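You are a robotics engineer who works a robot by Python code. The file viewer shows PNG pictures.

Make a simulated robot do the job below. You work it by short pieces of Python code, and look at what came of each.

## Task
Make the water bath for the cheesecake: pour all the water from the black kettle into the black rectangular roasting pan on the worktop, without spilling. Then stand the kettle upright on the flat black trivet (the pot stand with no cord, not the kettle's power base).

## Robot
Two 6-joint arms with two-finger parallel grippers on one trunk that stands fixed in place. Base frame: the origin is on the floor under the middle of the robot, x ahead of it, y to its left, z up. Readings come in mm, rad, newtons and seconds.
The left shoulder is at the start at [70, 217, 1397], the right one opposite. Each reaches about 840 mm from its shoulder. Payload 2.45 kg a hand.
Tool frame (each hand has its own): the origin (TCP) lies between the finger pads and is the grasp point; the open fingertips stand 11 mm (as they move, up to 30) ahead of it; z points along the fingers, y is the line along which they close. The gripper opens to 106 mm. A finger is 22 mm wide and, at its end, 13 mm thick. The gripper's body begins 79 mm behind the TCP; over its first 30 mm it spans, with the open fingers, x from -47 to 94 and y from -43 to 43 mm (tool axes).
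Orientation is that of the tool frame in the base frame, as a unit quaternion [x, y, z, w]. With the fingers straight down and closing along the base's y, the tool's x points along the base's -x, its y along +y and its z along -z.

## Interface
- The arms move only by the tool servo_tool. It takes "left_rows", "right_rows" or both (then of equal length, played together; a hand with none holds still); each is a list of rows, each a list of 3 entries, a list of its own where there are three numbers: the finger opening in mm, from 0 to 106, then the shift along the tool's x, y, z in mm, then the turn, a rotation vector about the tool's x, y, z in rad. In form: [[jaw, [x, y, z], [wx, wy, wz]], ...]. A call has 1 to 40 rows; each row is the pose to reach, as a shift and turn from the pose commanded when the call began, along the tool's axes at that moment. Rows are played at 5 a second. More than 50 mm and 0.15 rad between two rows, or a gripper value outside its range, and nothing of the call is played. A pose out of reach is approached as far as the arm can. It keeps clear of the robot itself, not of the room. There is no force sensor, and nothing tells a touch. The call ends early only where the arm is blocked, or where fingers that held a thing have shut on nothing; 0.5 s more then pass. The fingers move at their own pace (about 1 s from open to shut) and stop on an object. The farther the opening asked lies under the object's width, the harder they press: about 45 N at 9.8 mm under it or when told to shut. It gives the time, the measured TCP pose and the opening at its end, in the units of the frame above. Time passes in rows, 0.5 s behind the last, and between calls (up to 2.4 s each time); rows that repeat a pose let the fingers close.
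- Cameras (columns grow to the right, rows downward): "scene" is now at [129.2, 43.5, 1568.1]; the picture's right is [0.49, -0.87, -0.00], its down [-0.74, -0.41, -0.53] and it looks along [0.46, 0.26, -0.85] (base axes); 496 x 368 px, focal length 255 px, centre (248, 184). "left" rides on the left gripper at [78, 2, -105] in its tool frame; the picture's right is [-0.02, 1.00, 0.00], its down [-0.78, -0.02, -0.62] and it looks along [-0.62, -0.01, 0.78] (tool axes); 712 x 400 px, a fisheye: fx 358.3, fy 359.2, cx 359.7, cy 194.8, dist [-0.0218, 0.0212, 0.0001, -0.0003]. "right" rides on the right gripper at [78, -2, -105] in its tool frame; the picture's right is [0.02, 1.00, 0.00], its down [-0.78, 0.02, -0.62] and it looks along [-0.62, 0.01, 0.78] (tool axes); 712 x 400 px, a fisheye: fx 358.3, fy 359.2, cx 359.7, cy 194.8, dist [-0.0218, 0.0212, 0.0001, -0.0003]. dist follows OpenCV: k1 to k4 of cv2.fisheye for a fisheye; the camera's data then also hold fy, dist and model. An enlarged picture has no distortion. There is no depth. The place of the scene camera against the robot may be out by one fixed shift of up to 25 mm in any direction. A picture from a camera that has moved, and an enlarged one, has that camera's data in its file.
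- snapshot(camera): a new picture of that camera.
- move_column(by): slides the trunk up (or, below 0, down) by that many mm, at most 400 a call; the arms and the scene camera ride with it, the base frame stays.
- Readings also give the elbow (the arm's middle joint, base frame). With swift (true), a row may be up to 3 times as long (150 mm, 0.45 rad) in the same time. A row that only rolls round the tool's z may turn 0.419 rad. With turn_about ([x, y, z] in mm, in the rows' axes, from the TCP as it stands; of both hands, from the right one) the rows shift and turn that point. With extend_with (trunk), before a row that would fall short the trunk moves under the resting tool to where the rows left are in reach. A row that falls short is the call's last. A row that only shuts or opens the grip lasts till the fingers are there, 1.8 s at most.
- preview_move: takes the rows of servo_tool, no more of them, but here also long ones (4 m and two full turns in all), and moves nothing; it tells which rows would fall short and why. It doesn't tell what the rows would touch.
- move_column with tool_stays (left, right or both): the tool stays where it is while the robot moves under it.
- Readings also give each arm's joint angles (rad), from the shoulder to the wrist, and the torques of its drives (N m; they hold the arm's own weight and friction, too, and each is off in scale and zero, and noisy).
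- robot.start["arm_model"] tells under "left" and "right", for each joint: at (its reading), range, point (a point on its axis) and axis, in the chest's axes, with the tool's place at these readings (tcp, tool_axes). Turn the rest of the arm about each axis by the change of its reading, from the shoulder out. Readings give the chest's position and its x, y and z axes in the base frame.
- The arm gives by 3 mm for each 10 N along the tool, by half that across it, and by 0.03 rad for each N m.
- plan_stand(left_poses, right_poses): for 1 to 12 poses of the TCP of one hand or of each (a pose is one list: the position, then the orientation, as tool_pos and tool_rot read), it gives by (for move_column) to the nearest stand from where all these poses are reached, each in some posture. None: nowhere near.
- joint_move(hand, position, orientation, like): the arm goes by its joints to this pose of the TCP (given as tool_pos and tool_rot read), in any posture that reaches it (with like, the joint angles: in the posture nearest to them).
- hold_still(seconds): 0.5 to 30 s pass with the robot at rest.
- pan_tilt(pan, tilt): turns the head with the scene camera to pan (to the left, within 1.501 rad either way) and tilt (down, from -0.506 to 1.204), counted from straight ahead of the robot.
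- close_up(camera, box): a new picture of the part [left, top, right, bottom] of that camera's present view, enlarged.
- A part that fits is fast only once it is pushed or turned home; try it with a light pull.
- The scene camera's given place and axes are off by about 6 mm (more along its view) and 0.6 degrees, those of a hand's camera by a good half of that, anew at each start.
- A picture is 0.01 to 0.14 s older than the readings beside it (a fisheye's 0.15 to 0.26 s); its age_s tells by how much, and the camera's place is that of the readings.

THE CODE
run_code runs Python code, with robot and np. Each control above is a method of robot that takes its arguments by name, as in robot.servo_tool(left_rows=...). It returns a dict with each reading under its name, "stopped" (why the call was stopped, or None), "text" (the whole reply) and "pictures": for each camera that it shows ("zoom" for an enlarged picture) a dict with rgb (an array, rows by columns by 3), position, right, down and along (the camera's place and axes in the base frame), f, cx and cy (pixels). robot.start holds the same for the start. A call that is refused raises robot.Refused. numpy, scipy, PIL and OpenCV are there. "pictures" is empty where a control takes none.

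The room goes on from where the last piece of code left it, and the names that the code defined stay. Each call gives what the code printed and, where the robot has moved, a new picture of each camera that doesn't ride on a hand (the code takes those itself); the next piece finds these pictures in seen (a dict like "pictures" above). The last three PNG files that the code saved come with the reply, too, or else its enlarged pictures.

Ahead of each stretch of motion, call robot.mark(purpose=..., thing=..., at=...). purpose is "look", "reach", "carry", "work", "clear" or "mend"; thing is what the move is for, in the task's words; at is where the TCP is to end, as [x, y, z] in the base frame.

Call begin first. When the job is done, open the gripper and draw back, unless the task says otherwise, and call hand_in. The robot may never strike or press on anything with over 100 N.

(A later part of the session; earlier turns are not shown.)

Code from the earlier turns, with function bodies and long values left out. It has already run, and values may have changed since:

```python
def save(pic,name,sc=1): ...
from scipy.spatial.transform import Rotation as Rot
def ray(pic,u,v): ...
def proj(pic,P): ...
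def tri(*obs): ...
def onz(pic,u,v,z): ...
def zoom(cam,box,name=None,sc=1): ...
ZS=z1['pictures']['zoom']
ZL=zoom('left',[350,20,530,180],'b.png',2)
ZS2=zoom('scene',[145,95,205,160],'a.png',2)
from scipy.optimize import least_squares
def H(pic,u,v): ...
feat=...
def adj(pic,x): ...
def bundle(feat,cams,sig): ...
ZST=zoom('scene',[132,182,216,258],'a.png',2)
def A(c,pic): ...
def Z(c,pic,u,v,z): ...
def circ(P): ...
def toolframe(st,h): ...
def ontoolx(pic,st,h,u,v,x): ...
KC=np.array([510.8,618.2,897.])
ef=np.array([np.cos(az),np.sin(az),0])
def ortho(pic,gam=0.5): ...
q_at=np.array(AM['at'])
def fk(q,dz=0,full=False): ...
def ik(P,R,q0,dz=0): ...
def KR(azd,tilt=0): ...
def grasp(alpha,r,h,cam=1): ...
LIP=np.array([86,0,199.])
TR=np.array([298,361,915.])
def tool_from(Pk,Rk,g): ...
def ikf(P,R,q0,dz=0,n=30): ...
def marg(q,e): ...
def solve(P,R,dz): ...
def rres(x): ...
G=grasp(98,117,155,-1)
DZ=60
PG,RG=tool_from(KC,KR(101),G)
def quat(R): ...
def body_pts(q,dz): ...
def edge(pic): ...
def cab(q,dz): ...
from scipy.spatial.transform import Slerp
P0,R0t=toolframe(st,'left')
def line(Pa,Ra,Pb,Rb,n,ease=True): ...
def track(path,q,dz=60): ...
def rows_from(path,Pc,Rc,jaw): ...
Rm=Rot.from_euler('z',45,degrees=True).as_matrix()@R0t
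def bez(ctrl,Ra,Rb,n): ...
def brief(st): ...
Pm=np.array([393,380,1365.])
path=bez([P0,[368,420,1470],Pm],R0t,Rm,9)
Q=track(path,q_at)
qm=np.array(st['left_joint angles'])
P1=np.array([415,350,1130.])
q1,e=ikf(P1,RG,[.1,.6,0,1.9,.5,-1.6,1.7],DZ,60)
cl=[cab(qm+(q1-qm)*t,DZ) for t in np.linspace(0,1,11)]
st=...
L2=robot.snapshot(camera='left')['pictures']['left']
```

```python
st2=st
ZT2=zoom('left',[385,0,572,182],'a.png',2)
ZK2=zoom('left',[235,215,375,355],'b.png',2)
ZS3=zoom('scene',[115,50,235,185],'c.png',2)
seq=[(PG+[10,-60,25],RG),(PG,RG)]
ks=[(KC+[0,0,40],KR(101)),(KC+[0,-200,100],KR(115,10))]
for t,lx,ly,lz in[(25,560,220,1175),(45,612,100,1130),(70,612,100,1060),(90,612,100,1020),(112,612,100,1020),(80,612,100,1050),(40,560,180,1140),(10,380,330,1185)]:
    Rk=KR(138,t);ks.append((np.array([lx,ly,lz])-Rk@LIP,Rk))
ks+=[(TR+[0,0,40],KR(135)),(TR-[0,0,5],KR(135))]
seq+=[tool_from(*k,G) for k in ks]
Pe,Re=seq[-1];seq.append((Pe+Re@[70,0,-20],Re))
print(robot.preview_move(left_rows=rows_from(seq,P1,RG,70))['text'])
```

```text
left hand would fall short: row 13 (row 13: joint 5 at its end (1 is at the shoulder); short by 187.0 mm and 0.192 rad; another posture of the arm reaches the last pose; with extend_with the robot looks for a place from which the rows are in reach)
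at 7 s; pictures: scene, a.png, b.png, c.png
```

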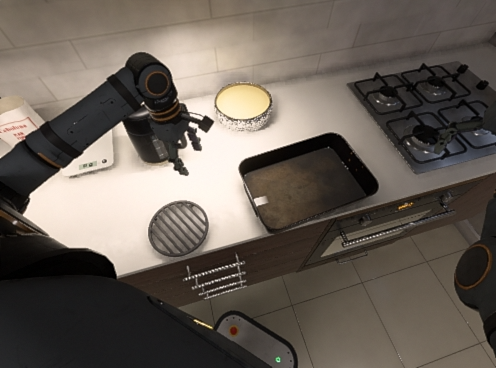

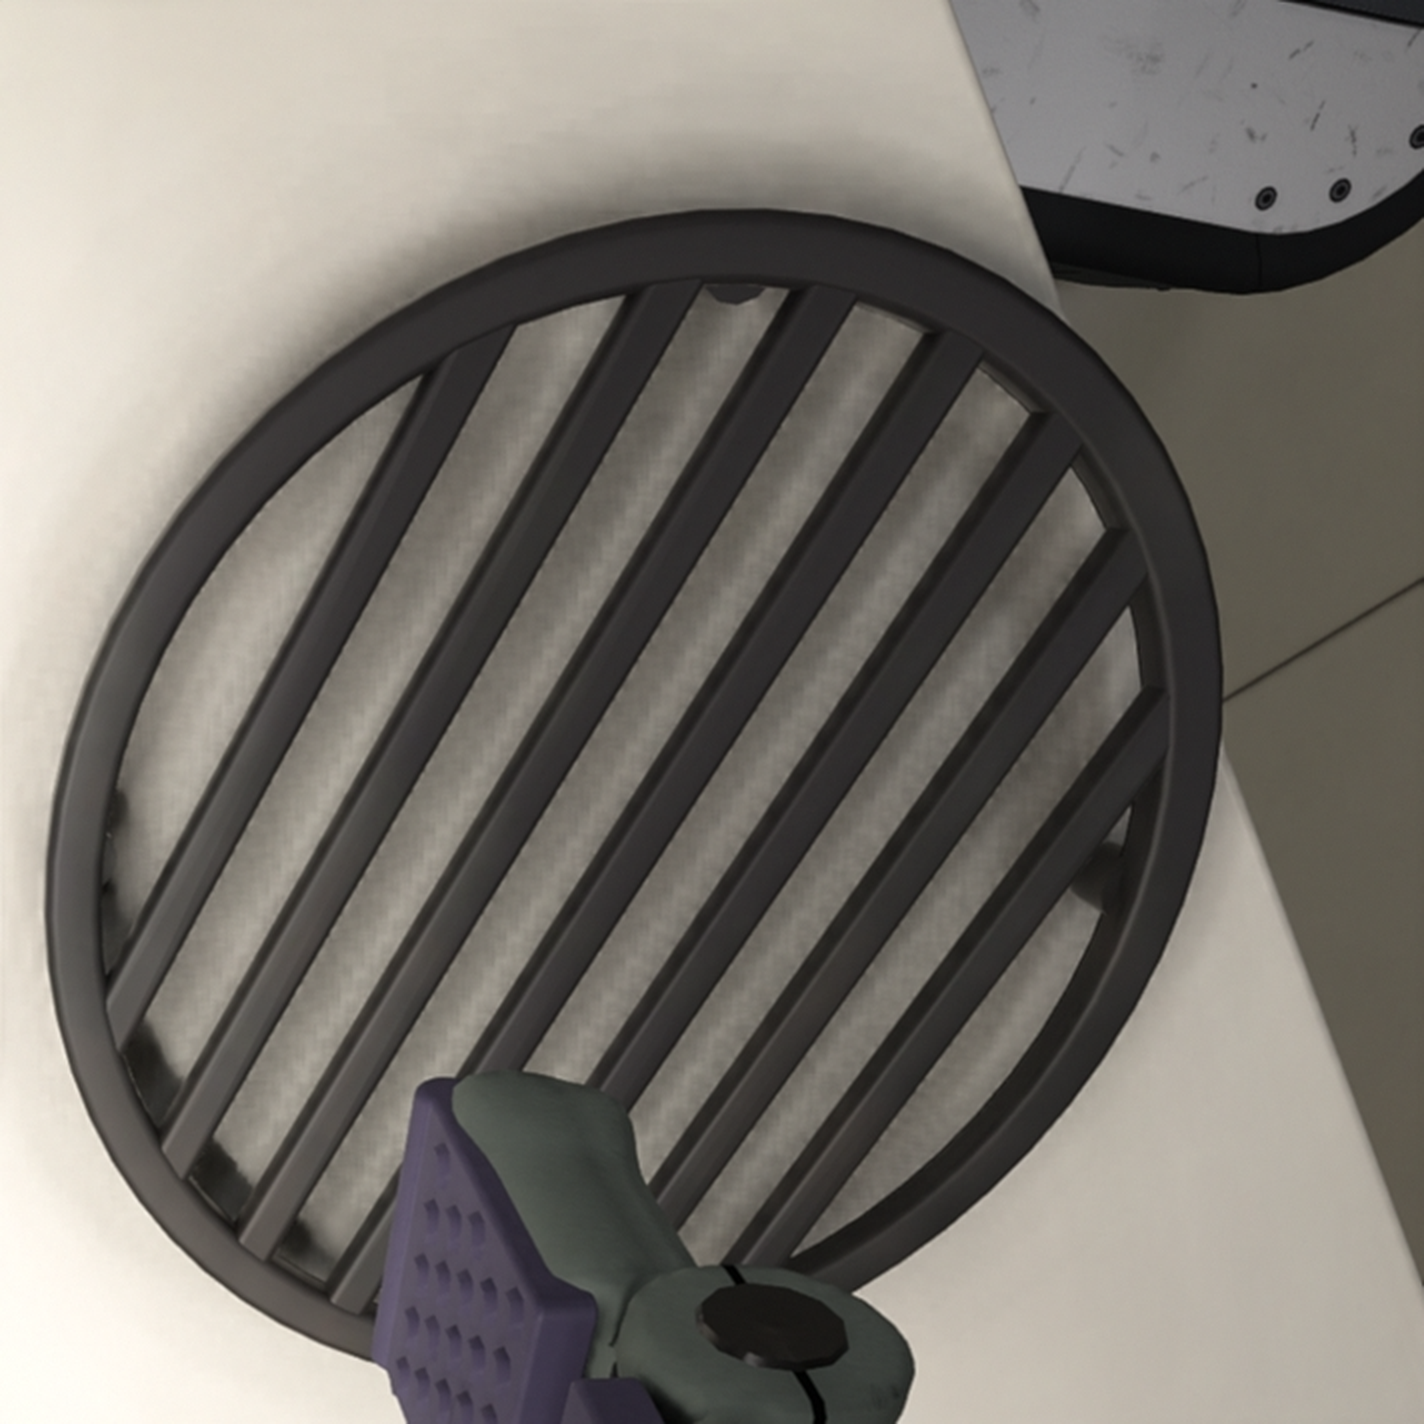

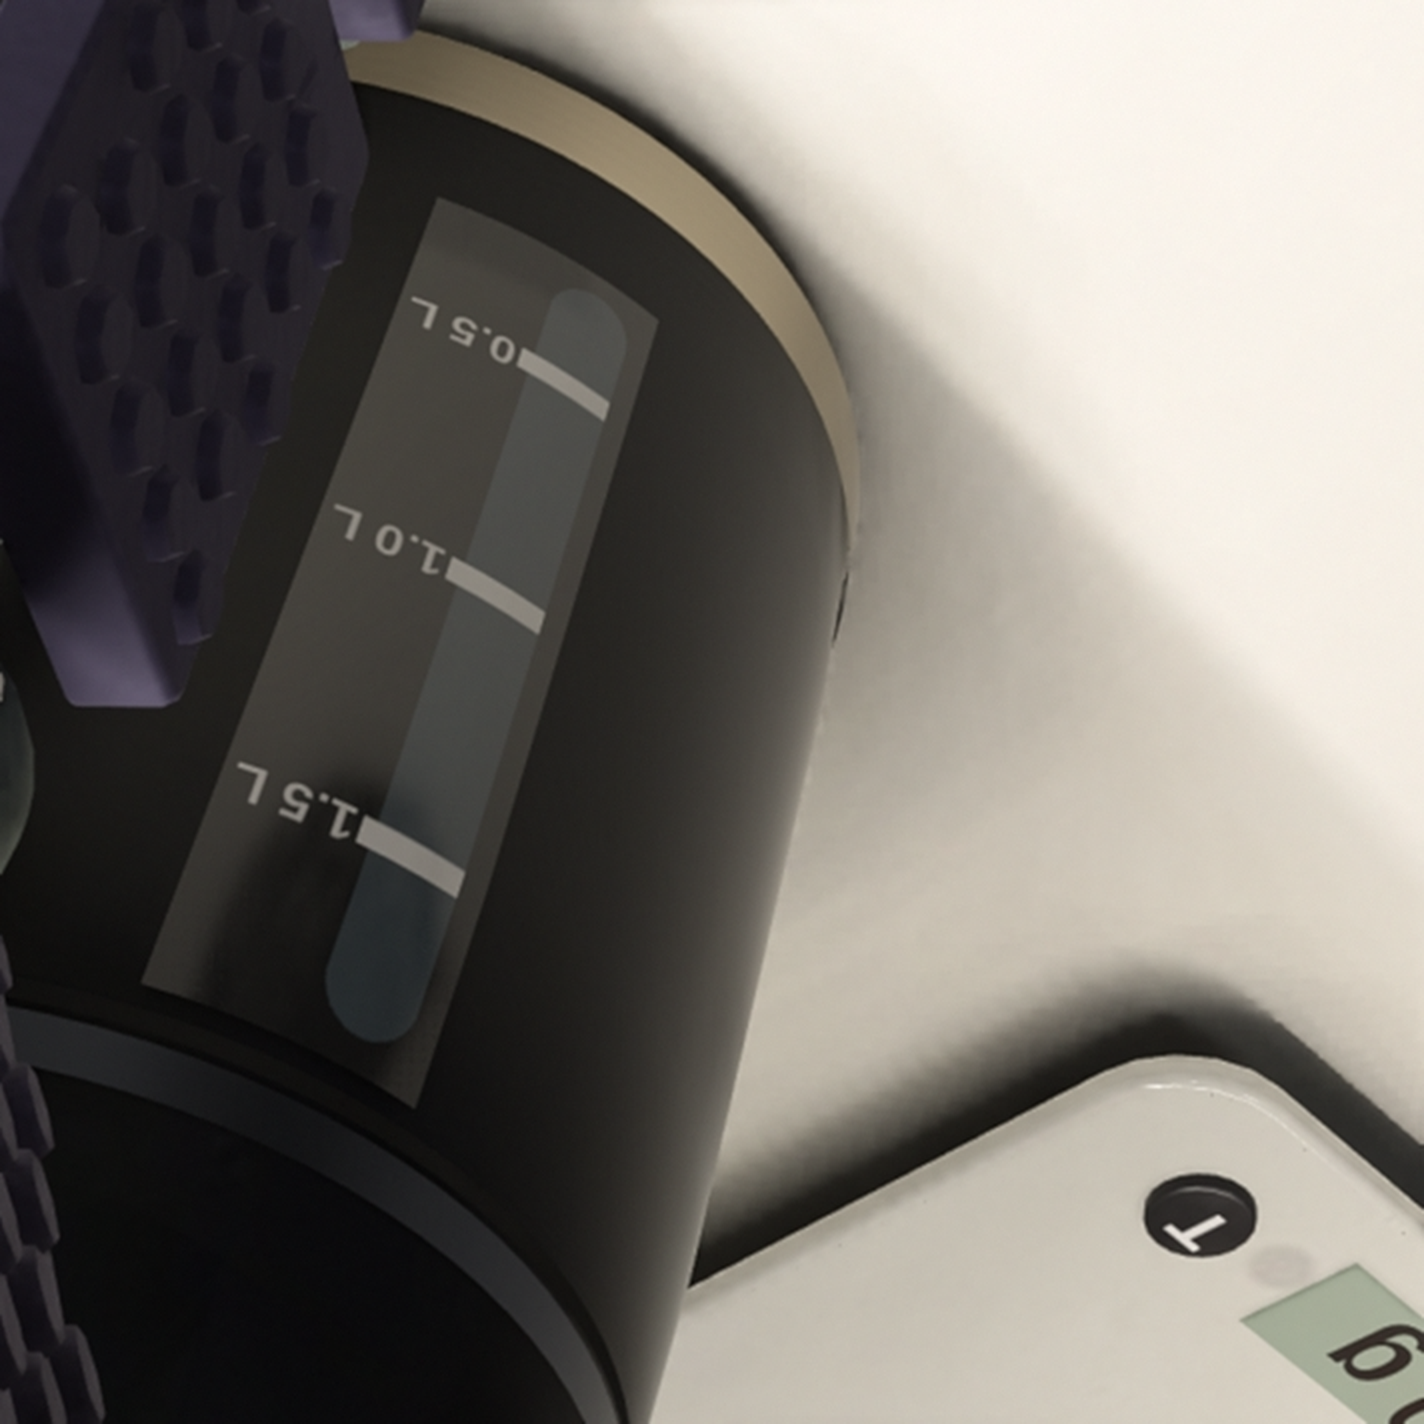

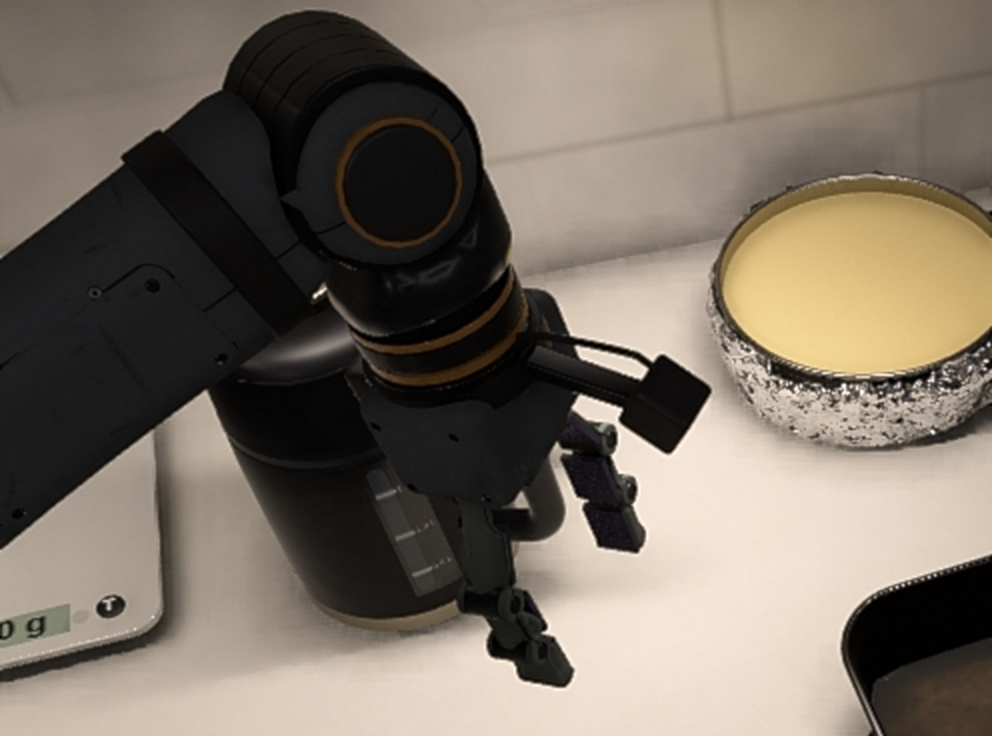

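```python
def adj(pic,x):
    q=dict(pic);C=np.c_[pic['right'],pic['down'],pic['along']];R=Rot.from_rotvec(C@x[3:]).as_matrix()
    q['position']=pic['position']+C@x[:3]
    for k in('right','down','along'):q[k]=R@pic[k]
    return q
feat['m15']+=[('L',ZK2,461,886),('S',ZS3,376,497)];feat['m10']+=[('L',ZK2,542,623),('S',ZS3,396,538)];feat['m05']+=[('L',ZK2,606,412),('S',ZS3,413,576)]
feat['T']=[('S',ZS,166,602),('L',ZK2,1200,1222),('S',ZS3,111,605)]
feat['t1'].append(('L',ZT2,114,1025));feat['t2'].append(('L',ZT2,175,1163));feat['t3'].append(('L',ZT2,254,1252));feat['t4'].append(('L',ZT2,484,338))
sig={'S':[15]*3+[.008]*3,'L':[2.5,2.5,3.5]+[.005]*3,'R':[2.5,2.5,3.5]+[.005]*3}
X,PP,o=bundle(feat,['S','L','R'],sig)
print(X,o.cost)
for k in PP:print(k,PP[k])
zt=np.mean([PP[k][2] for k in('t1','t2','t3','t4')])
print('trivet',zt,circ([Z('L',ZT2,u,v,zt) for u,v in[(47,890),(130,595),(400,316),(750,211),(1060,314),(1221,680),(1150,980),(900,1262),(230,1290),(90,1105)]]))
print('trivet S',circ([Z('S',ZST,u,v,zt) for u,v in[(175,410),(540,83),(800,315),(440,650),(300,170),(720,140),(700,535),(240,578)]]))
for zb in(1040,1045,1050):
  print('band L',circ([Z('L',ZL,u,v,zb) for u,v in[(372,860),(395,750),(470,635),(600,545),(740,517),(860,540),(940,595)]]))
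o=least_squares(rres,[607,90,-.7,180,130,975]);print('pan',o.x,np.degrees(o.x[2]),o.fun.round(1));PAN=o.x
# route back to the trivet
from scipy.interpolate import PchipInterpolator
def lowpts(Pk,Rk):
    a=np.linspace(0,2*np.pi,36);c=np.c_[np.cos(a),np.sin(a),0*a]
    pts=np.vstack([c*r+[0,0,h] for r,h in[(76,0),(40,0),(74,50),(72,100),(70,150),(68,200),(38,235)]]+[[LIP],[[-60,-105,25]]])
    return pts@Rk.T+Pk
def panclear(Pk,Rk):
    W=lowpts(Pk,Rk);a=PAN[2];d=W[:,:2]-PAN[:2]
    du=abs(d@[np.cos(a),np.sin(a)])-PAN[3];dv=abs(d@[-np.sin(a),np.cos(a)])-PAN[4]
    return round(float(np.min(np.hypot(np.maximum(np.maximum(du,dv),0),np.maximum(W[:,2]-PAN[5],0)))))
q=np.array([.8,-.2,0,1.1,.36,-1.16,2.5])
for x,y,z,a,t in[(700,20,1040,138,45),(580,130,1020,138,25),(480,215,1008,138,14),(410,275,995,137,8),(350,325,975,136,3),(305,357,950,135,0),(298,361,915,135,0)]:
    Pk=np.array([x,y,z]);q,e=ikf(*tool_from(Pk,KR(a,t),G),q,60,80);print(Pk,q.round(2),round(e,1),panclear(Pk,KR(a,t)),cab(q,60))
```

```text
{'S': array([30.7287,  0.5736, -4.1491,  0.0029, -0.0125,  0.0023]), 'L': array([-6.7179, -1.5994,  1.6566, -0.0022,  0.0047, -0.0023]), 'R': array([-3.6027, -1.5381, -7.2358, -0.0037, -0.0001,  0.0008])} 24.63218614850947
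knob [ 506.7  606.8 1135.1]
hinge [ 507.3  539.9 1111.7]
m15 [ 463.9  550.8 1024.4]
m10 [462.8 549.3 989.8]
m05 [461.7 548.2 956.5]
T [361.6 724.3 927.5]
riv1 [734.4 -59.1 964.7]
riv2 [736.7 -49.3 939.8]
hob1 [ 844.8 -235.8  909.5]
hob2 [1198.4  119.4  908.3]
g1 [1129.6   25.7  946.7]
g2 [ 950.4 -152.4  947.7]
g3 [1100.8 -152.2  948.2]
g4 [1267.3   26.2  954.8]
spot [553.5 103.2 907.5]
spot2 [603.2  87.6 910.1]
t1 [368.7 388.4 916.7]
t2 [353.  409.6 918. ]
t3 [335.3 423.2 918.2]
t4 [340.8 282.6 914.5]
trivet 916.85 (array([295.3, 351. ]), np.float64(90.8), array([ 0.3,  0.4, -0.2, -0.2,  0.2, -0.3,  0.1,  0.2, -0.1, -0.5]))
trivet S (array([295.8, 352.7]), np.float64(89.6), array([ 0. , -0.6,  0.2, -0.1, -0.5,  1.1, -1. ,  0.8]))
band L (array([512.4, 609.4]), np.float64(69.1), array([ 0.1, -0.1, -0. ,  0.2, -0.1,  0. ,  0. ]))
band L (array([510.1, 608.1]), np.float64(68.4), array([ 0.1, -0.1,  0. ,  0.1, -0.1,  0. ,  0. ]))
band L (array([507.9, 606.7]), np.float64(67.7), array([ 0. , -0.1,  0. ,  0.1, -0.1,  0. ,  0. ]))
pan [612.4566  81.2964  -0.6887 190.2564 131.5673 974.3444] -39.45964048559248 [ 2.1 -0.5 -0.5  0.5 -0.2 -0.8  0.  -1.1 -2.   1.6  0.5  0.4  0.1 -0.1  0.5 -1.1 -0.6 -2.  -0.1 -0.2  0.  -1.4  1.7  1.2  1.9]
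[ 700   20 1040] [ 0.59 -0.18  0.    1.5   0.4  -1.34  2.51] 0.0 12 131
[ 580  130 1020] [ 0.55 -0.12  0.    1.68  0.26 -1.76  2.56] 0.0 14 120
[ 480  215 1008] [ 0.41  0.01  0.    1.89  0.29 -1.99  2.56] 0.0 31 128
[410 275 995] [ 0.27  0.19  0.    2.04  0.43 -2.06  2.61] 0.0 34 139
[350 325 975] [ 0.09  0.42  0.    2.14  0.61 -2.    2.69] 0.0 91 156
[305 357 950] [-0.1   0.63  0.    2.19  0.75 -1.85  2.76] 0.0 146 180
[298 361 915] [-0.17  0.61  0.    2.15  0.69 -1.75  2.71] 0.0 154 202
at 7 s; pictures: none, as the robot has not moved
```

```python
KC=np.array([509,612,901.]);PG,RG=tool_from(KC,KR(101),G)
P2=PG-60*ef+[0,0,15]
path=bez([P1,[530,370,1100],P2],RG,RG,9)
print(track(path,q1).round(2))
robot.mark(purpose='reach',thing='black kettle',at=PG.round().tolist())
st=robot.servo_tool(left_rows=rows_from(path,P1,RG,np.linspace(70,60,9)));brief(st);print(P2)
Pc,Rc=P2,RG;st3=st
ZK3=zoom('left',[240,130,480,370],'b.png',2)
L3=robot.snapshot(camera='left')['pictures']['left'];save(L3,'a.png',2)
ZS4=zoom('scene',[105,70,235,185],'c.png',2)
```

```text
[[ 0.05  0.9   0.    1.94  1.07 -1.78  2.09  0.  ]
 [ 0.14  0.79  0.    1.85  0.97 -1.84  2.01  0.04]
 [ 0.23  0.69  0.    1.72  0.86 -1.88  1.91  0.05]
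 [ 0.33  0.62  0.    1.58  0.77 -1.88  1.82  0.02]
 [ 0.41  0.58  0.    1.44  0.7  -1.85  1.73  0.01]
 [ 0.47  0.57  0.    1.31  0.66 -1.81  1.66  0.01]
 [ 0.52  0.56  0.    1.21  0.64 -1.78  1.6   0.01]
 [ 0.55  0.57  0.    1.14  0.63 -1.75  1.56  0.01]
 [ 0.56  0.57  0.    1.12  0.62 -1.74  1.54  0.  ]]
t 9.5 stopped None
  left_tool_pos [542.4, 439.0, 1071.3]
  left_tool_rot [0.769, -0.635, 0.054, 0.047]
  left_finger_gap 60.5
  left_joint angles [0.538, 0.583, 0.0, 1.145, 0.646, -1.745, 1.555]
  left_joint torques [19.62, 11.82, 0.17, 7.05, 0.17, 0.09, 0.03]
  left_elbow [224.2, 380.2, 1257.8]
  chest position [4.9, 0.9, 1456.2]
[ 542.7732  438.252  1071.    ]
at 10 s; pictures: scene, b.png, a.png, c.png
```

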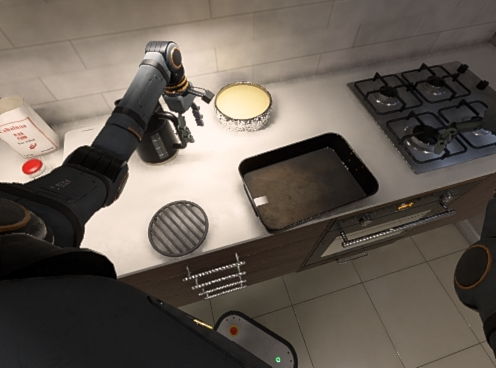

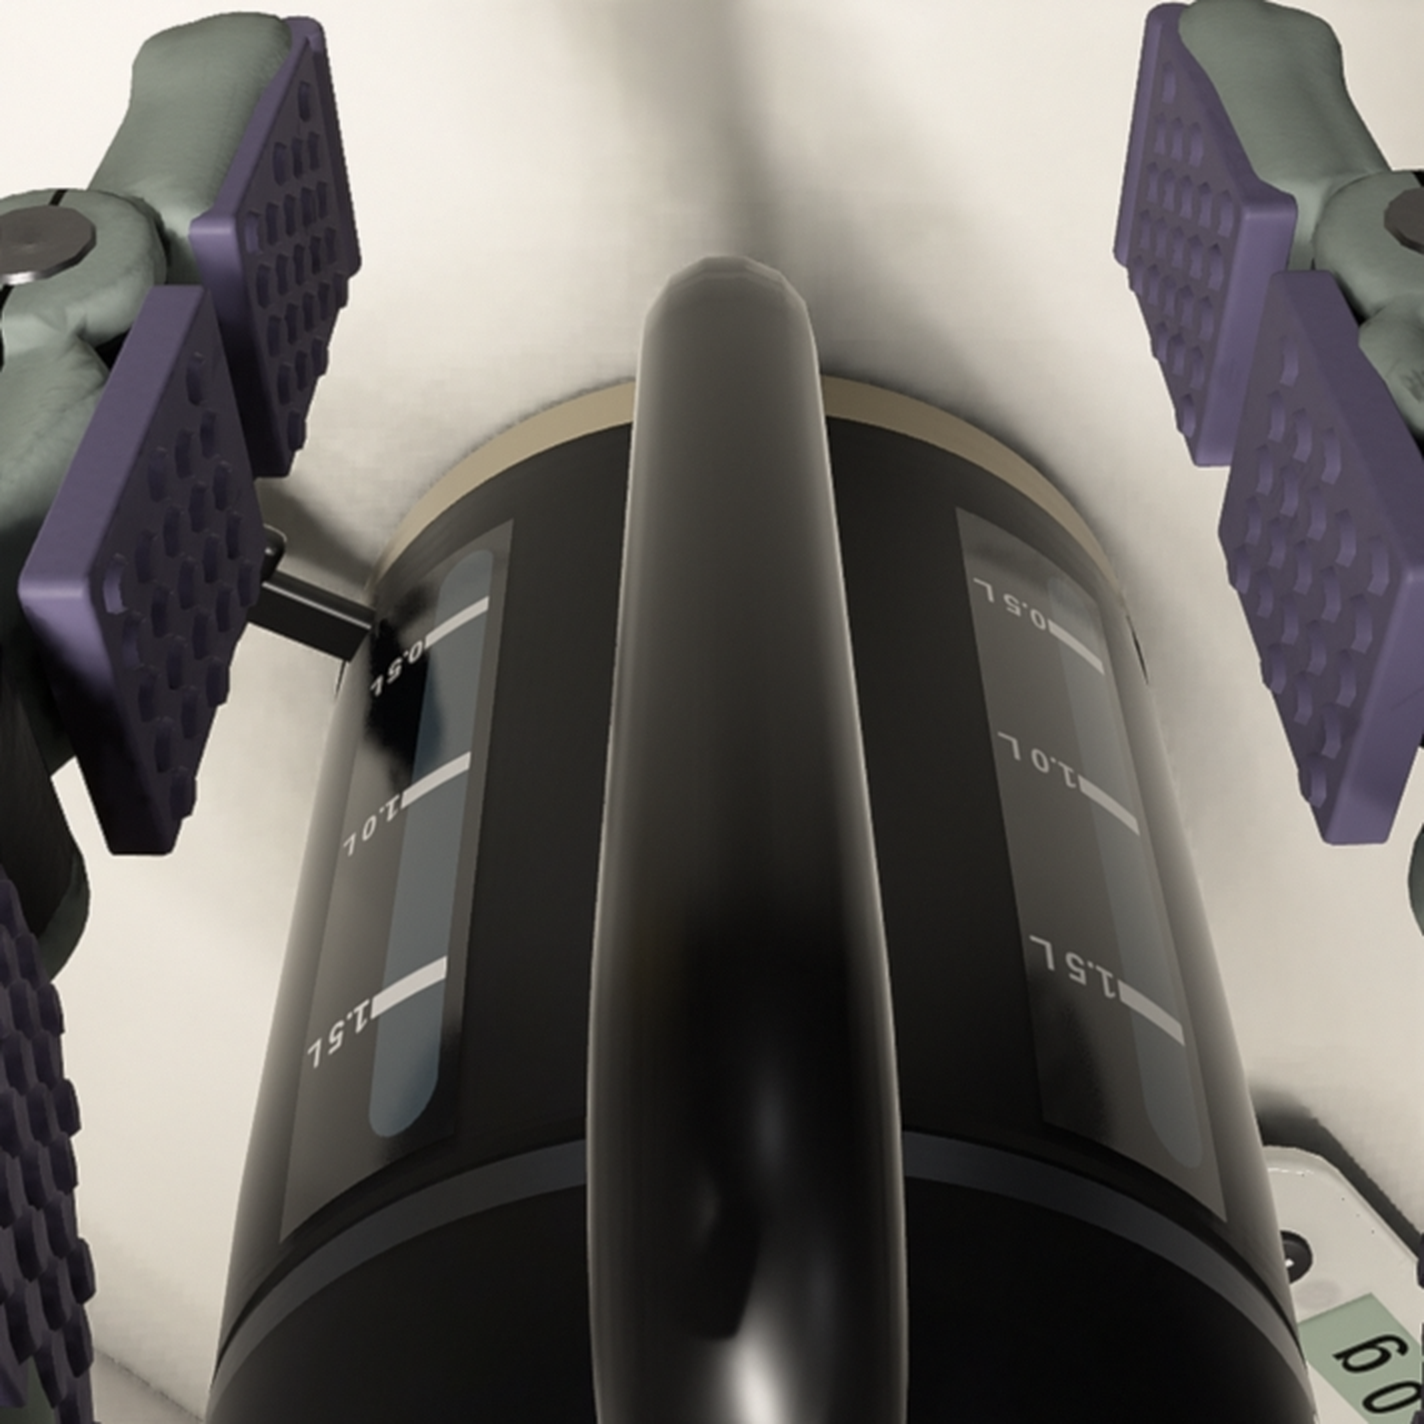

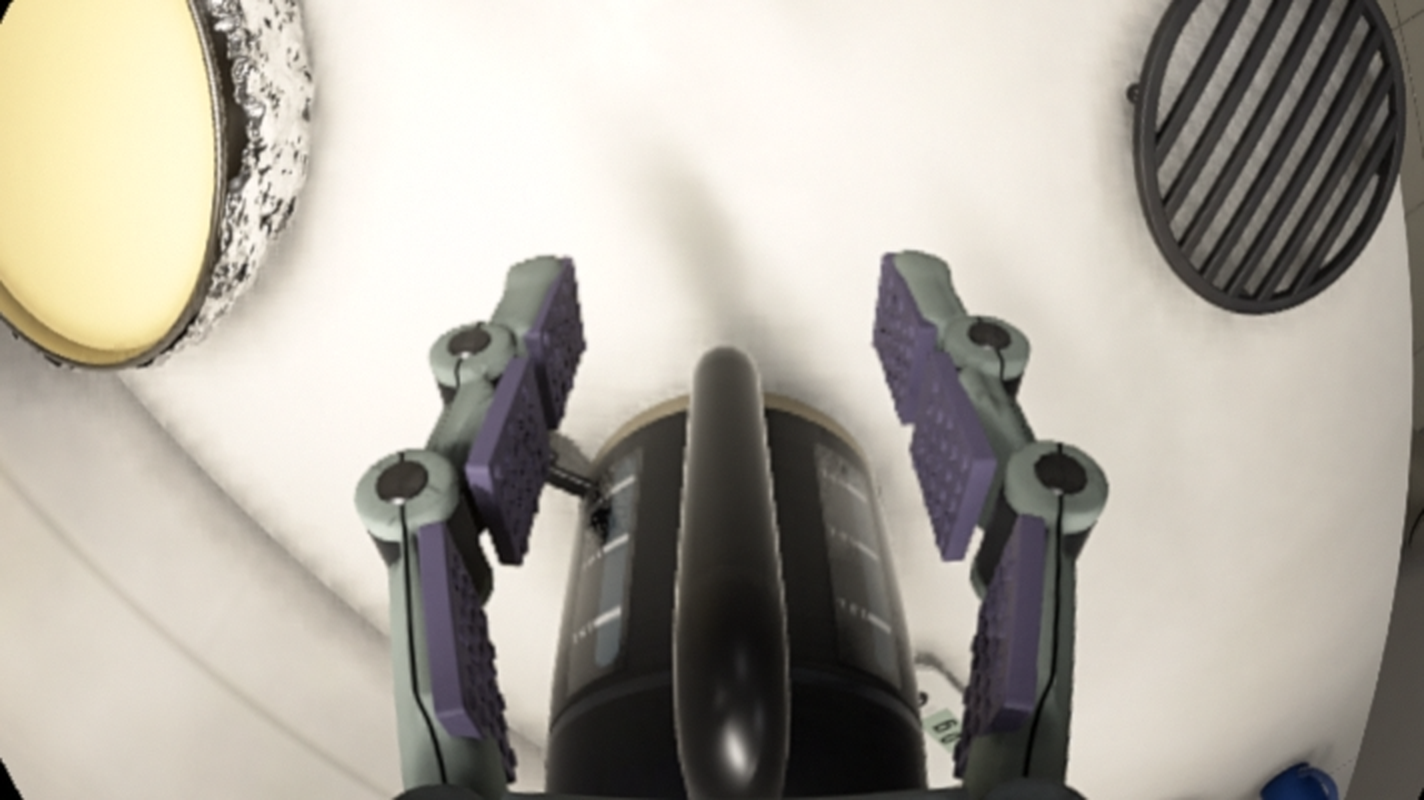

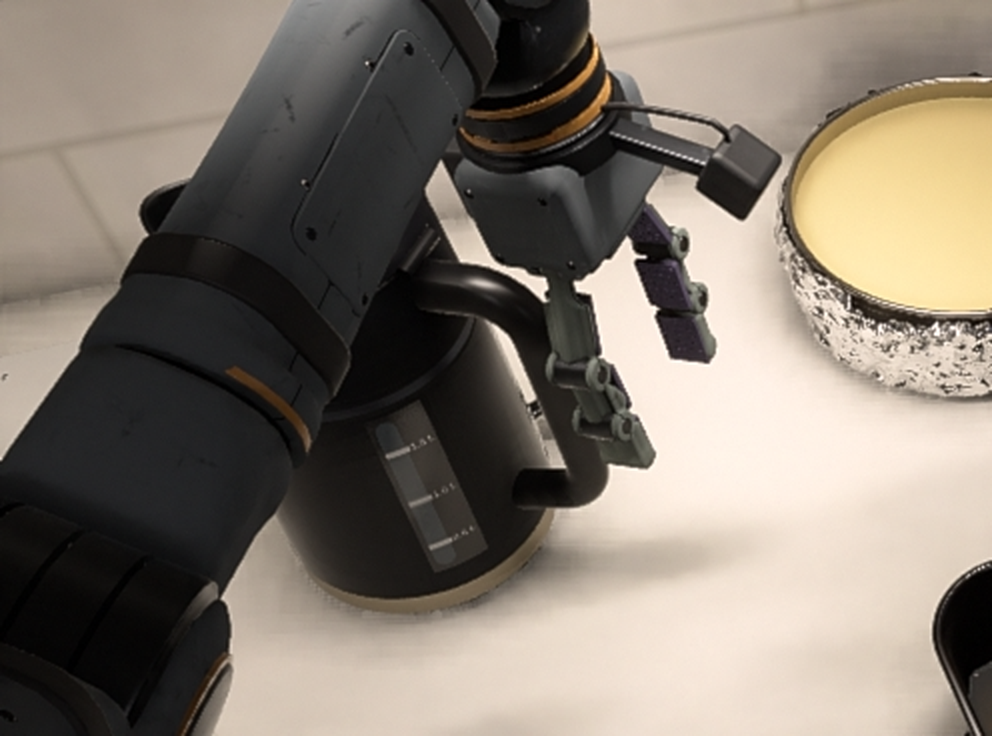

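```python
feat['m15']+=[('L',ZK3,1183,1036),('S',ZS4,386,456)];feat['m10']+=[('L',ZK3,1138,827),('S',ZS4,409,504)];feat['m05']+=[('L',ZK3,1102,667),('S',ZS4,429,547)]
feat['c1']=[('L',ZK3,957,508),('L',ZK2,438,198),('S',ZS2,372,555),('L',ZL,319,571)]
feat['c2']=[('L',ZK3,1044,1120),('L',ZK2,142,982),('S',ZS2,238,261),('L',ZL,386,749)]
feat['c3']=[('L',ZK3,1226,1222),('L',ZK2,415,1108),('L',ZL,459,631)]
feat['lcd']=[('L',ZK3,1370,1294),('L',ZK2,1358,1264),('S',ZS,112,600)]
feat['f1']=[('L',ZK3,323,22),('S',ZS4,703,361)];feat['f2']=[('L',ZK3,360,266),('S',ZS4,671,357)]
feat['f3']=[('L',ZK3,85,585),('S',ZS4,671,263)];feat['f4']=[('L',ZK3,172,852),('S',ZS4,635,260)]
def vk(c,pic):return (c,)+tuple(np.round(pic['position']/5).astype(int).tolist())
def bundle2(feat,ref):
    names=list(feat);cams=['S','L','R'];views=sorted({vk(o[0],o[1]) for k in names for o in feat[k]});nv=len(views)
    P0=np.array([tri(*[H(*o[1:]) for o in feat[k]])[0] for k in names])
    sg=np.concatenate([sig[c] for c in cams]+[([.01]*3+[1e-5]*3 if v==ref else [1]*3+[.001]*3 if v[0]=='S' else [3]*3+[.005]*3) for v in views]);n=len(sg)
    def res(x):
        r=[x[:n]/sg];P=x[n:].reshape(-1,3)
        for k,Pk in zip(names,P):
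            for c,pic,u,v in feat[k]:
                i=cams.index(c);j=3+views.index(vk(c,pic));q=adj(pic,x[6*i:6*i+6]+x[6*j:6*j+6])
                r.append((proj(q,Pk)[0]-np.array(H(pic,u,v)[1:]))/pic['f']/0.0012)
        return np.concatenate(r)
    o=least_squares(res,np.r_[np.zeros(n),P0.ravel()],x_scale='jac')
    return {c:o.x[6*i:6*i+6] for i,c in enumerate(cams+views)},dict(zip(names,o.x[n:].reshape(-1,3).round(1))),o
X,PP,o=bundle2(feat,vk('L',ZK3))
def A(c,pic):return adj(pic,X[c]+X.get(vk(c,pic),0))
for k in X:print(k,X[k])
print(o.cost)
Pt,Rt=toolframe(st3,'left')
for k in PP:print(k,PP[k],(Rt.T@(PP[k]-Pt)).round(1) if k[0]=='f' else '')
zb=PP['m15'][2]+27
print('band L',circ([Z('L',ZL,u,v,zb) for u,v in[(372,860),(395,750),(470,635),(600,545),(740,517),(860,540),(940,595)]]))
print('band L3',circ([Z('L',ZK3,u,v,zb) for u,v in[(215,1400),(300,1275),(420,1205),(580,1163),(910,1155),(1060,1190),(1200,1260),(1290,1360)]]))
print('spout',tri(H(A('S',ZS),236,163),H(A('L',ZL),1180,870)))
print('handle top bend',tri(H(A('S',ZS),668,290),H(A('L',ZL),165,1000)))
print('handle low bend',tri(H(A('S',ZS),733,490),H(A('L',ZL),140,805)))
for z in(898,902,906):print('foot',z,circ([Z('L',ZK3,u,v,z) for u,v in[(380,560),(430,488),(520,420),(630,378),(825,374),(940,406),(1040,474),(1110,560)]]))
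```

```text
S [20.7488 -7.4856  0.6436 -0.0029 -0.0042  0.0018]
L [-1.2732 -0.9601  4.8233 -0.0019 -0.0019 -0.0015]
R [ 0.1409  0.7585 -5.1603  0.0001  0.0017  0.0004]
('L', 58, 97, 308) [-0.6092 -0.5858  0.4763  0.0001  0.0026 -0.0036]
('L', 85, 58, 249) [ 0.1909  1.8628 -0.5254 -0.0004 -0.0136  0.0099]
('L', 110, 76, 237) [-0. -0.  0. -0.  0. -0.]
('R', 113, -43, 251) [ 0.2029  1.0923 -3.7912  0.0001  0.0017  0.0004]
('S', 26, 9, 314) [-0.5067 -0.2184  0.2096 -0.0001  0.0002 -0.0011]
('S', 26, 9, 326) [ 0.5989  0.1852 -0.2066  0.     -0.0003  0.0011]
106.3103803309322
knob [ 507.7  608.8 1133.7] 
hinge [ 507.8  542.1 1111.5] 
m15 [ 465.2  552.3 1025.1] 
m10 [464.2 550.8 990.6] 
m05 [463.4 549.9 957.3] 
T [366.9 728.9 925. ] 
riv1 [732.4 -52.5 969.3] 
riv2 [734.9 -43.1 944.4] 
hob1 [ 843.6 -230.1  913.6] 
hob2 [1193.2  123.4  912.1] 
g1 [1125.6   30.2  950.3] 
g2 [ 950.  -146.8  950.2] 
g3 [1097.9 -146.7  951.7] 
g4 [1263.6   30.4  957. ] 
spot [552.9 108.1 911.7] 
spot2 [602.6  92.6 914.1] 
t1 [369.5 390.9 921.2] 
t2 [354.3 412.1 921.9] 
t3 [337.  425.7 921.8] 
t4 [341.3 287.4 922. ] 
c1 [487.3 536.9 938.9] 
c2 [ 488.9  542.6 1047.7] 
c3 [ 464.1  556.  1047.8] 
lcd [344.2 734.2 928.7] 
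f1 [ 573.1  429.8 1052.8] [ 12.1 -28.5  20.3]
f2 [ 569.4  450.7 1049.5] [ -9.4 -28.8  20.6]
f3 [ 574.   438.5 1108.4] [ 11.7 -30.8 -35.9]
f4 [ 569.9  457.9 1106.2] [ -8.2 -30.4 -36.6]
band L (array([507.6, 607.6]), np.float64(67.0), array([ 0.1, -0.1, -0. ,  0.1, -0.1,  0.1, -0. ]))
band L3 (array([507.5, 613.2]), np.float64(68.3), array([-0.5,  0.6,  0.5, -0.6, -0.3, -0. ,  0.3,  0. ]))
spout (array([ 491.2,  689.3, 1105.1]), [0.5, 0.5])
handle top bend (array([ 528.5,  494.8, 1087.3]), [2.4, 2.4])
handle low bend (array([531. , 492.8, 971.3]), [2.0, 2.0])
foot 898 (array([506.6, 615.8]), np.float64(76.3), array([-0.3,  0.1,  0.2,  0.3, -0.4,  0.1, -0.4,  0.3]))
foot 902 (array([507.3, 612.6]), np.float64(75.4), array([-0.2,  0.1,  0.1,  0.3, -0.3,  0.1, -0.4,  0.3]))
foot 906 (array([508. , 609.2]), np.float64(74.3), array([-0.2,  0. ,  0.2,  0.3, -0.3,  0.1, -0.4,  0.4]))
at 10 s; pictures: none, as the robot has not moved
```

```python
for k in feat:
    print(k,[ (c,((proj(A(c,pic),PP[k])[0]*2+.5)-[u,v]).round(1).tolist()) for c,pic,u,v in feat[k]])
for n,pic in[('ZK3',ZK3),('ZK2',ZK2),('ZL',ZL),('ZT2',ZT2),('ZS4',ZS4),('ZS3',ZS3)]:print(n,{k:v for k,v in pic.items() if k!='rgb'})
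```

```text
knob [('S', [0.2, -0.3]), ('L', [0.1, -0.5])]
hinge [('S', [-0.1, -0.0]), ('L', [0.2, -0.0])]
m15 [('S', [0.8, -5.0]), ('L', [-0.9, -1.0]), ('L', [-0.5, 0.4]), ('S', [-1.0, 0.0]), ('L', [-0.3, -1.4]), ('S', [-0.9, -0.5])]
m10 [('S', [-0.5, -4.8]), ('L', [-0.8, -1.1]), ('L', [0.7, -0.4]), ('S', [-1.4, -0.2]), ('L', [0.1, -1.9]), ('S', [-0.8, -0.5])]
m05 [('S', [-0.5, -4.6]), ('L', [0.6, -0.4]), ('L', [2.2, -1.6]), ('S', [-1.2, -1.9]), ('L', [-0.3, -0.9]), ('S', [-0.6, -1.0])]
T [('S', [-1.0, -5.2]), ('L', [4.2, -7.2]), ('S', [-1.4, -1.8])]
riv1 [('S', [0.0, 0.0]), ('L', [-0.1, -0.1])]
riv2 [('S', [0.0, -0.0]), ('L', [0.0, -0.0])]
hob1 [('S', [-0.9, -0.4]), ('L', [-0.2, -0.2]), ('R', [-0.4, 0.2])]
hob2 [('S', [0.9, -0.1]), ('L', [0.4, 0.5]), ('R', [0.5, -0.9])]
g1 [('S', [-0.1, 0.4]), ('R', [-0.2, 0.3])]
g2 [('S', [0.2, -0.9]), ('R', [0.1, -0.7])]
g3 [('S', [-0.4, 0.9]), ('R', [-0.4, 1.1])]
g4 [('S', [0.2, -0.3]), ('L', [-0.0, -0.4])]
spot [('S', [-0.5, 2.5]), ('L', [-0.1, 2.0]), ('R', [-0.1, 0.2])]
spot2 [('S', [0.6, -0.4]), ('L', [0.5, -0.6]), ('R', [0.0, -0.2])]
t1 [('S', [1.0, 0.8]), ('L', [-1.7, -1.6]), ('L', [-0.5, 1.1])]
t2 [('S', [-1.3, 0.1]), ('L', [-1.3, -1.2]), ('L', [-0.4, -0.0])]
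t3 [('S', [-0.1, -1.2]), ('L', [0.5, -0.9]), ('L', [0.1, -0.7])]
t4 [('S', [-3.3, -1.1]), ('L', [3.4, 0.0]), ('L', [0.1, -2.1])]
c1 [('L', [-1.0, -1.0]), ('L', [3.8, 0.9]), ('S', [-1.1, -5.1]), ('L', [-0.0, 1.0])]
c2 [('L', [-0.2, -1.5]), ('L', [2.3, 0.6]), ('S', [-2.1, -5.3]), ('L', [-0.4, 1.3])]
c3 [('L', [0.5, -0.7]), ('L', [1.1, 1.1]), ('L', [0.2, 1.2])]
lcd [('L', [1.2, 4.6]), ('L', [-16.0, 8.8]), ('S', [5.2, 19.8])]
f1 [('L', [0.4, 1.4]), ('S', [5.2, 0.9])]
f2 [('L', [0.3, 0.2]), ('S', [-1.3, -0.5])]
f3 [('L', [0.7, 0.3]), ('S', [3.7, 3.9])]
f4 [('L', [0.4, 1.1]), ('S', [0.9, 1.8])]
ZK3 {'position': array([ 552.5,  378.2, 1185.4]), 'right': array([-0.9855, -0.1693,  0.0022]), 'down': array([-0.1452,  0.8525,  0.5022]), 'along': array([-0.087 ,  0.4947, -0.8647]), 'f': 930.3, 'cx': 354.8, 'cy': 185.1, 'age_s': 0.219}
ZK2 {'position': array([ 424. ,  288.1, 1244.1]), 'right': array([-0.9848, -0.1734, -0.0003]), 'down': array([-0.1494,  0.8475,  0.5094]), 'along': array([-0.088 ,  0.5017, -0.8606]), 'f': 1592.1, 'cx': 632.2, 'cy': -89.7, 'age_s': 0.215}
ZL {'position': array([ 290. ,  483.7, 1537.9]), 'right': array([ 0.022 ,  0.9998, -0.0019]), 'down': array([ 0.7838, -0.0161,  0.6208]), 'along': array([ 0.6207, -0.0151, -0.784 ]), 'f': 1188.4, 'cx': 34.9, 'cy': 726.7, 'age_s': 0.212}
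ZT2 {'position': array([ 424. ,  288.1, 1244.1]), 'right': array([-0.9848, -0.1734, -0.0003]), 'down': array([-0.1494,  0.8475,  0.5094]), 'along': array([-0.088 ,  0.5017, -0.8606]), 'f': 1017.0, 'cx': -71.9, 'cy': 732.8, 'age_s': 0.215}
ZS4 {'position': array([ 130.6,   43.1, 1627.7]), 'right': array([ 0.4875, -0.8731, -0.001 ]), 'down': array([-0.7416, -0.4134, -0.5282]), 'along': array([ 0.4608,  0.2583, -0.8491]), 'f': 814.6, 'cx': 497.6, 'cy': 364.8, 'age_s': 0.037}
ZS3 {'position': array([ 129.9,   43. , 1627.8]), 'right': array([ 0.4875, -0.8731, -0.0009]), 'down': array([-0.7414, -0.4134, -0.5286]), 'along': array([ 0.4612,  0.2583, -0.8489]), 'f': 693.9, 'cx': 447.0, 'cy': 365.3, 'age_s': 0.033}
at 10 s; pictures: none, as the robot has not moved
```

```python
feat['lcd']=[('L',ZK3,1370,1294),('L',ZK2,1358,1264),('S',ZS,114,637)]
feat['f1']=[('L',ZK3,323,22),('S',ZS4,706,362)]
X,PP,o=bundle2(feat,vk('L',ZK3))
for k in X:print(k,X[k])
print(o.cost)
for k in PP:print(k,PP[k],(Rt.T@(PP[k]-Pt)).round(1) if k[0]=='f' else '')
zb=PP['m15'][2]+28.5
print('band L',circ([Z('L',ZL,u,v,zb-2) for u,v in[(372,860),(395,750),(470,635),(600,545),(740,517),(860,540),(940,595)]]))
print('band L3',circ([Z('L',ZK3,u,v,zb) for u,v in[(215,1400),(300,1275),(420,1205),(580,1163),(910,1155),(1060,1190),(1200,1260),(1290,1360)]]))
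print('spout',tri(H(A('S',ZS),236,163),H(A('L',ZL),1180,870)))
print('handle top bend',tri(H(A('S',ZS),668,290),H(A('L',ZL),165,1000)))
print('handle low bend',tri(H(A('S',ZS),733,490),H(A('L',ZL),140,805)))
for z in(902,906,910):print('foot',z,circ([Z('L',ZK3,u,v,z) for u,v in[(380,560),(430,488),(520,420),(630,378),(825,374),(940,406),(1040,474),(1110,560)]]))
# handle silhouette in tool frame
for v,ul,ur in[(400,634,824),(800,601,871),(1150,586,903)]:
    out=[]
    for u in(ul,ur):
        o_,d=ray(A('L',ZK3),(u-.5)/2,(v-.5)/2);c=PP['knob']-119*ef;W=o_+d*((c-o_)@ef)/(d@ef);out.append(Rt.T@(W-Pt))
    print(np.round(out,1).tolist(),W.round())
for u,v,x in[(323,22,11),(1150,9,11),(85,585,11),(1415,570,11),(172,852,-11),(1328,840,-11)]:print(ontoolx(A('L',ZK3),st3,'left',u,v,x))
```

```text
S [25.5648 -5.2844 -0.8273 -0.0012 -0.0103  0.0052]
L [-1.8964  0.7253  4.6816  0.0038 -0.0002 -0.0009]
R [-0.3467 -0.0265 -3.9726  0.0009  0.0014  0.0018]
('L', 58, 97, 308) [-1.2738  0.1345  0.1718 -0.002   0.0032 -0.0018]
('L', 85, 58, 249) [-2.5339  2.4259 -0.9993 -0.0012 -0.0058  0.0088]
('L', 110, 76, 237) [ 0. -0.  0.  0.  0. -0.]
('R', 113, -43, 251) [-0.4992 -0.0381 -2.9186  0.0009  0.0014  0.0018]
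('S', 26, 9, 314) [-0.1477 -0.1035 -0.0872  0.     -0.0003 -0.    ]
('S', 26, 9, 326) [ 0.2613  0.08    0.0835 -0.      0.0001  0.0001]
18.636993593453703
knob [ 507.9  608.6 1135.8] 
hinge [ 508.2  542.1 1112.7] 
m15 [ 465.3  553.  1025.1] 
m10 [464.2 551.6 990.5] 
m05 [463.2 550.6 957. ] 
T [365.7 731.3 924.1] 
riv1 [733.4 -54.2 965.3] 
riv2 [735.7 -44.6 940.5] 
hob1 [ 843.9 -231.6  908.9] 
hob2 [1196.1  122.5  907.4] 
g1 [1127.6   28.9  945.9] 
g2 [ 950.3 -148.4  946.1] 
g3 [1099.3 -148.5  946.9] 
g4 [1266.8   29.   951.9] 
spot [553.  107.6 909.2] 
spot2 [602.7  92.  911.5] 
t1 [369.3 391.5 920.5] 
t2 [354.  412.7 921.5] 
t3 [336.5 426.3 921.6] 
t4 [340.9 287.2 920.4] 
c1 [487.1 537.5 938.5] 
c2 [ 489.2  543.1 1048. ] 
c3 [ 464.4  556.6 1047.9] 
lcd [338.8 742.6 920.2] 
f1 [ 573.7  431.2 1051.6] [ 10.6 -29.3  21.3]
f2 [ 569.8  451.8 1049.1] [-10.5 -29.4  20.8]
f3 [ 574.2  439.2 1109.5] [ 11.2 -31.1 -37.1]
f4 [ 570.   458.  1107.5] [ -8.1 -30.6 -37.9]
band L (array([508.5, 608.4]), np.float64(67.2), array([ 0.1, -0.1, -0. ,  0.2, -0.1,  0. , -0. ]))
band L3 (array([508.3, 611.2]), np.float64(67.5), array([-0.5,  0.6,  0.5, -0.6, -0.4,  0. ,  0.2,  0. ]))
spout (array([ 490.9,  688.6, 1108.6]), [0.2, 0.2])
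handle top bend (array([ 529.1,  494.8, 1087.9]), [2.7, 2.7])
handle low bend (array([531. , 493.2, 972. ]), [1.7, 1.7])
foot 902 (array([507.4, 612.5]), np.float64(75.4), array([-0.3,  0.1,  0.2,  0.3, -0.4,  0.1, -0.4,  0.4]))
foot 906 (array([508. , 609.2]), np.float64(74.4), array([-0.3,  0.1,  0.2,  0.3, -0.4,  0.1, -0.4,  0.4]))
foot 910 (array([508.7, 605.8]), np.float64(73.3), array([-0.2,  0.1,  0.2,  0.2, -0.3,  0.1, -0.4,  0.3]))
[[-64.8, -11.5, 70.2], [-64.6, 10.9, 69.5]] [521. 490. 993.]
[[-55.1, -11.9, 3.2], [-55.0, 11.5, 2.7]] [ 521.  490. 1061.]
[[-50.1, -11.1, -31.8], [-50.0, 11.2, -32.1]] [ 521.  490. 1096.]
[ 11.  -29.1  20.7]
[11.  30.6 20.4]
[ 11.  -31.2 -36.8]
[ 11.   32.4 -37.1]
[-11.  -31.7 -35.7]
[-11.   32.7 -35.9]
at 10 s; pictures: none, as the robot has not moved
```

```python
KC=np.array([508.4,609.5,906.5]);PG,RG=tool_from(KC,KR(101),G)
print(Rt.T@(PG-Pt))
path=bez([Pc,(Pc+PG)/2+[0,0,2],PG],RG,RG,6)
robot.mark(purpose='reach',thing='black kettle',at=PG.round().tolist())
st=robot.servo_tool(left_rows=rows_from(path,Pc,Rc,np.linspace(60,44,6)));brief(st);Pc,Rc=PG,RG;st4=st
ZK4=zoom('left',[240,80,480,320],'a.png',1)
ZS5=zoom('scene',[115,85,205,170],'b.png',2)
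```

```text
[-57.6704   0.9167   1.5853]
t 11.2 stopped None
  left_tool_pos [531.1, 494.5, 1060.6]
  left_tool_rot [0.769, -0.635, 0.055, 0.047]
  left_finger_gap 43.8
  left_joint angles [0.571, 0.663, 0.0, 0.99, 0.691, -1.679, 1.429]
  left_joint torques [19.01, 13.42, -0.01, 6.54, 0.16, -0.01, 0.07]
  left_elbow [218.9, 399.2, 1276.5]
  chest position [5.0, 1.2, 1456.2]
at 11 s; pictures: scene, a.png, b.png
```

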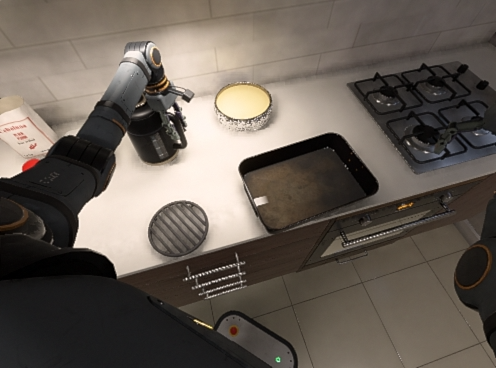

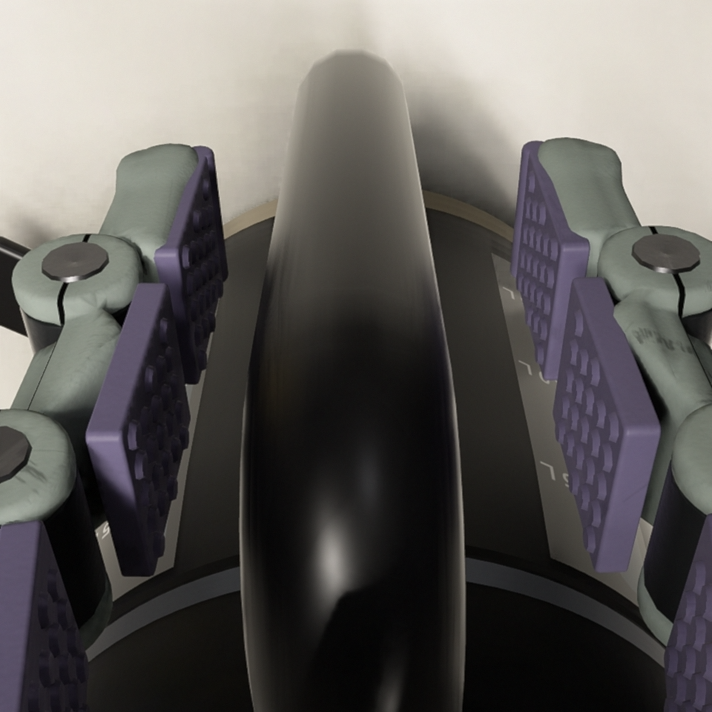

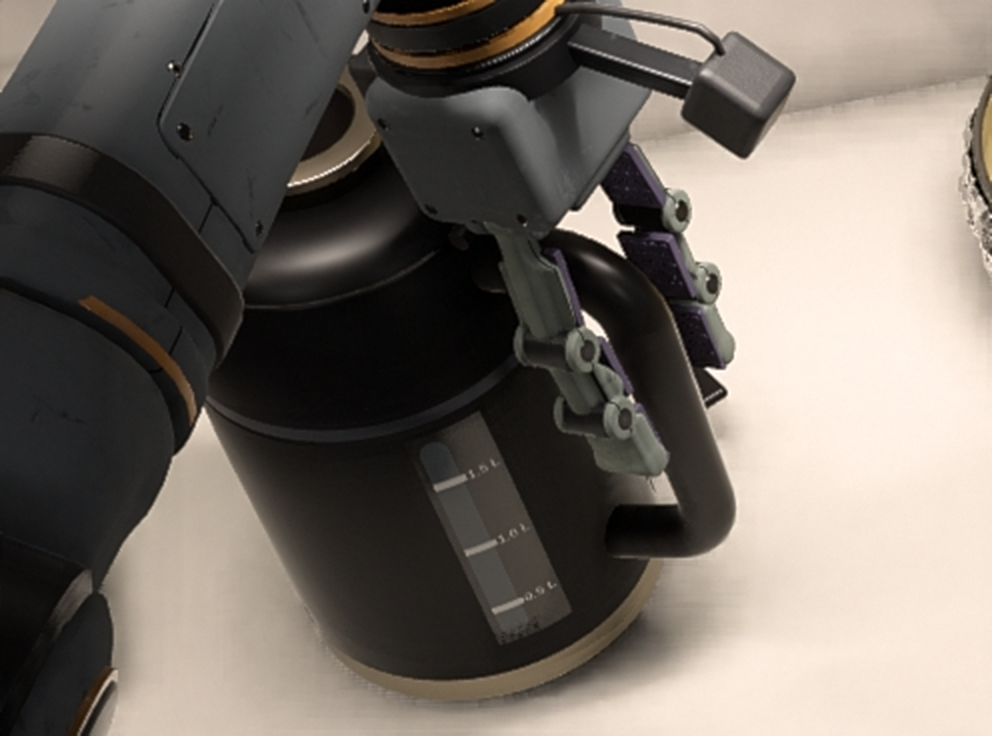

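```python
st=robot.servo_tool(left_rows=[[30,[0.5,-2,0],[0,0,0]],[0,[0.5,-2,0],[0,0,0]]]);brief(st)
Pc=Pc+Rc@[0.5,-2,0];st5=st
ZK5=zoom('left',[240,80,480,320],'a.png',1)
ZS6=zoom('scene',[115,85,205,170],'b.png',2)
L5=robot.snapshot(camera='left')['pictures']['left'];save(L5,'c.png',1)
```

```text
t 12.1 stopped None
  left_tool_pos [532.5, 494.7, 1059.4]
  left_tool_rot [0.77, -0.634, 0.055, 0.045]
  left_finger_gap 23.0
  left_joint angles [0.579, 0.66, 0.0, 0.979, 0.684, -1.676, 1.426]
  left_joint torques [19.02, 12.33, 0.16, 6.57, 0.39, -0.04, -0.01]
  left_elbow [221.8, 397.8, 1274.9]
  chest position [4.9, 1.3, 1456.3]
at 12 s; pictures: scene, a.png, b.png, c.png
```

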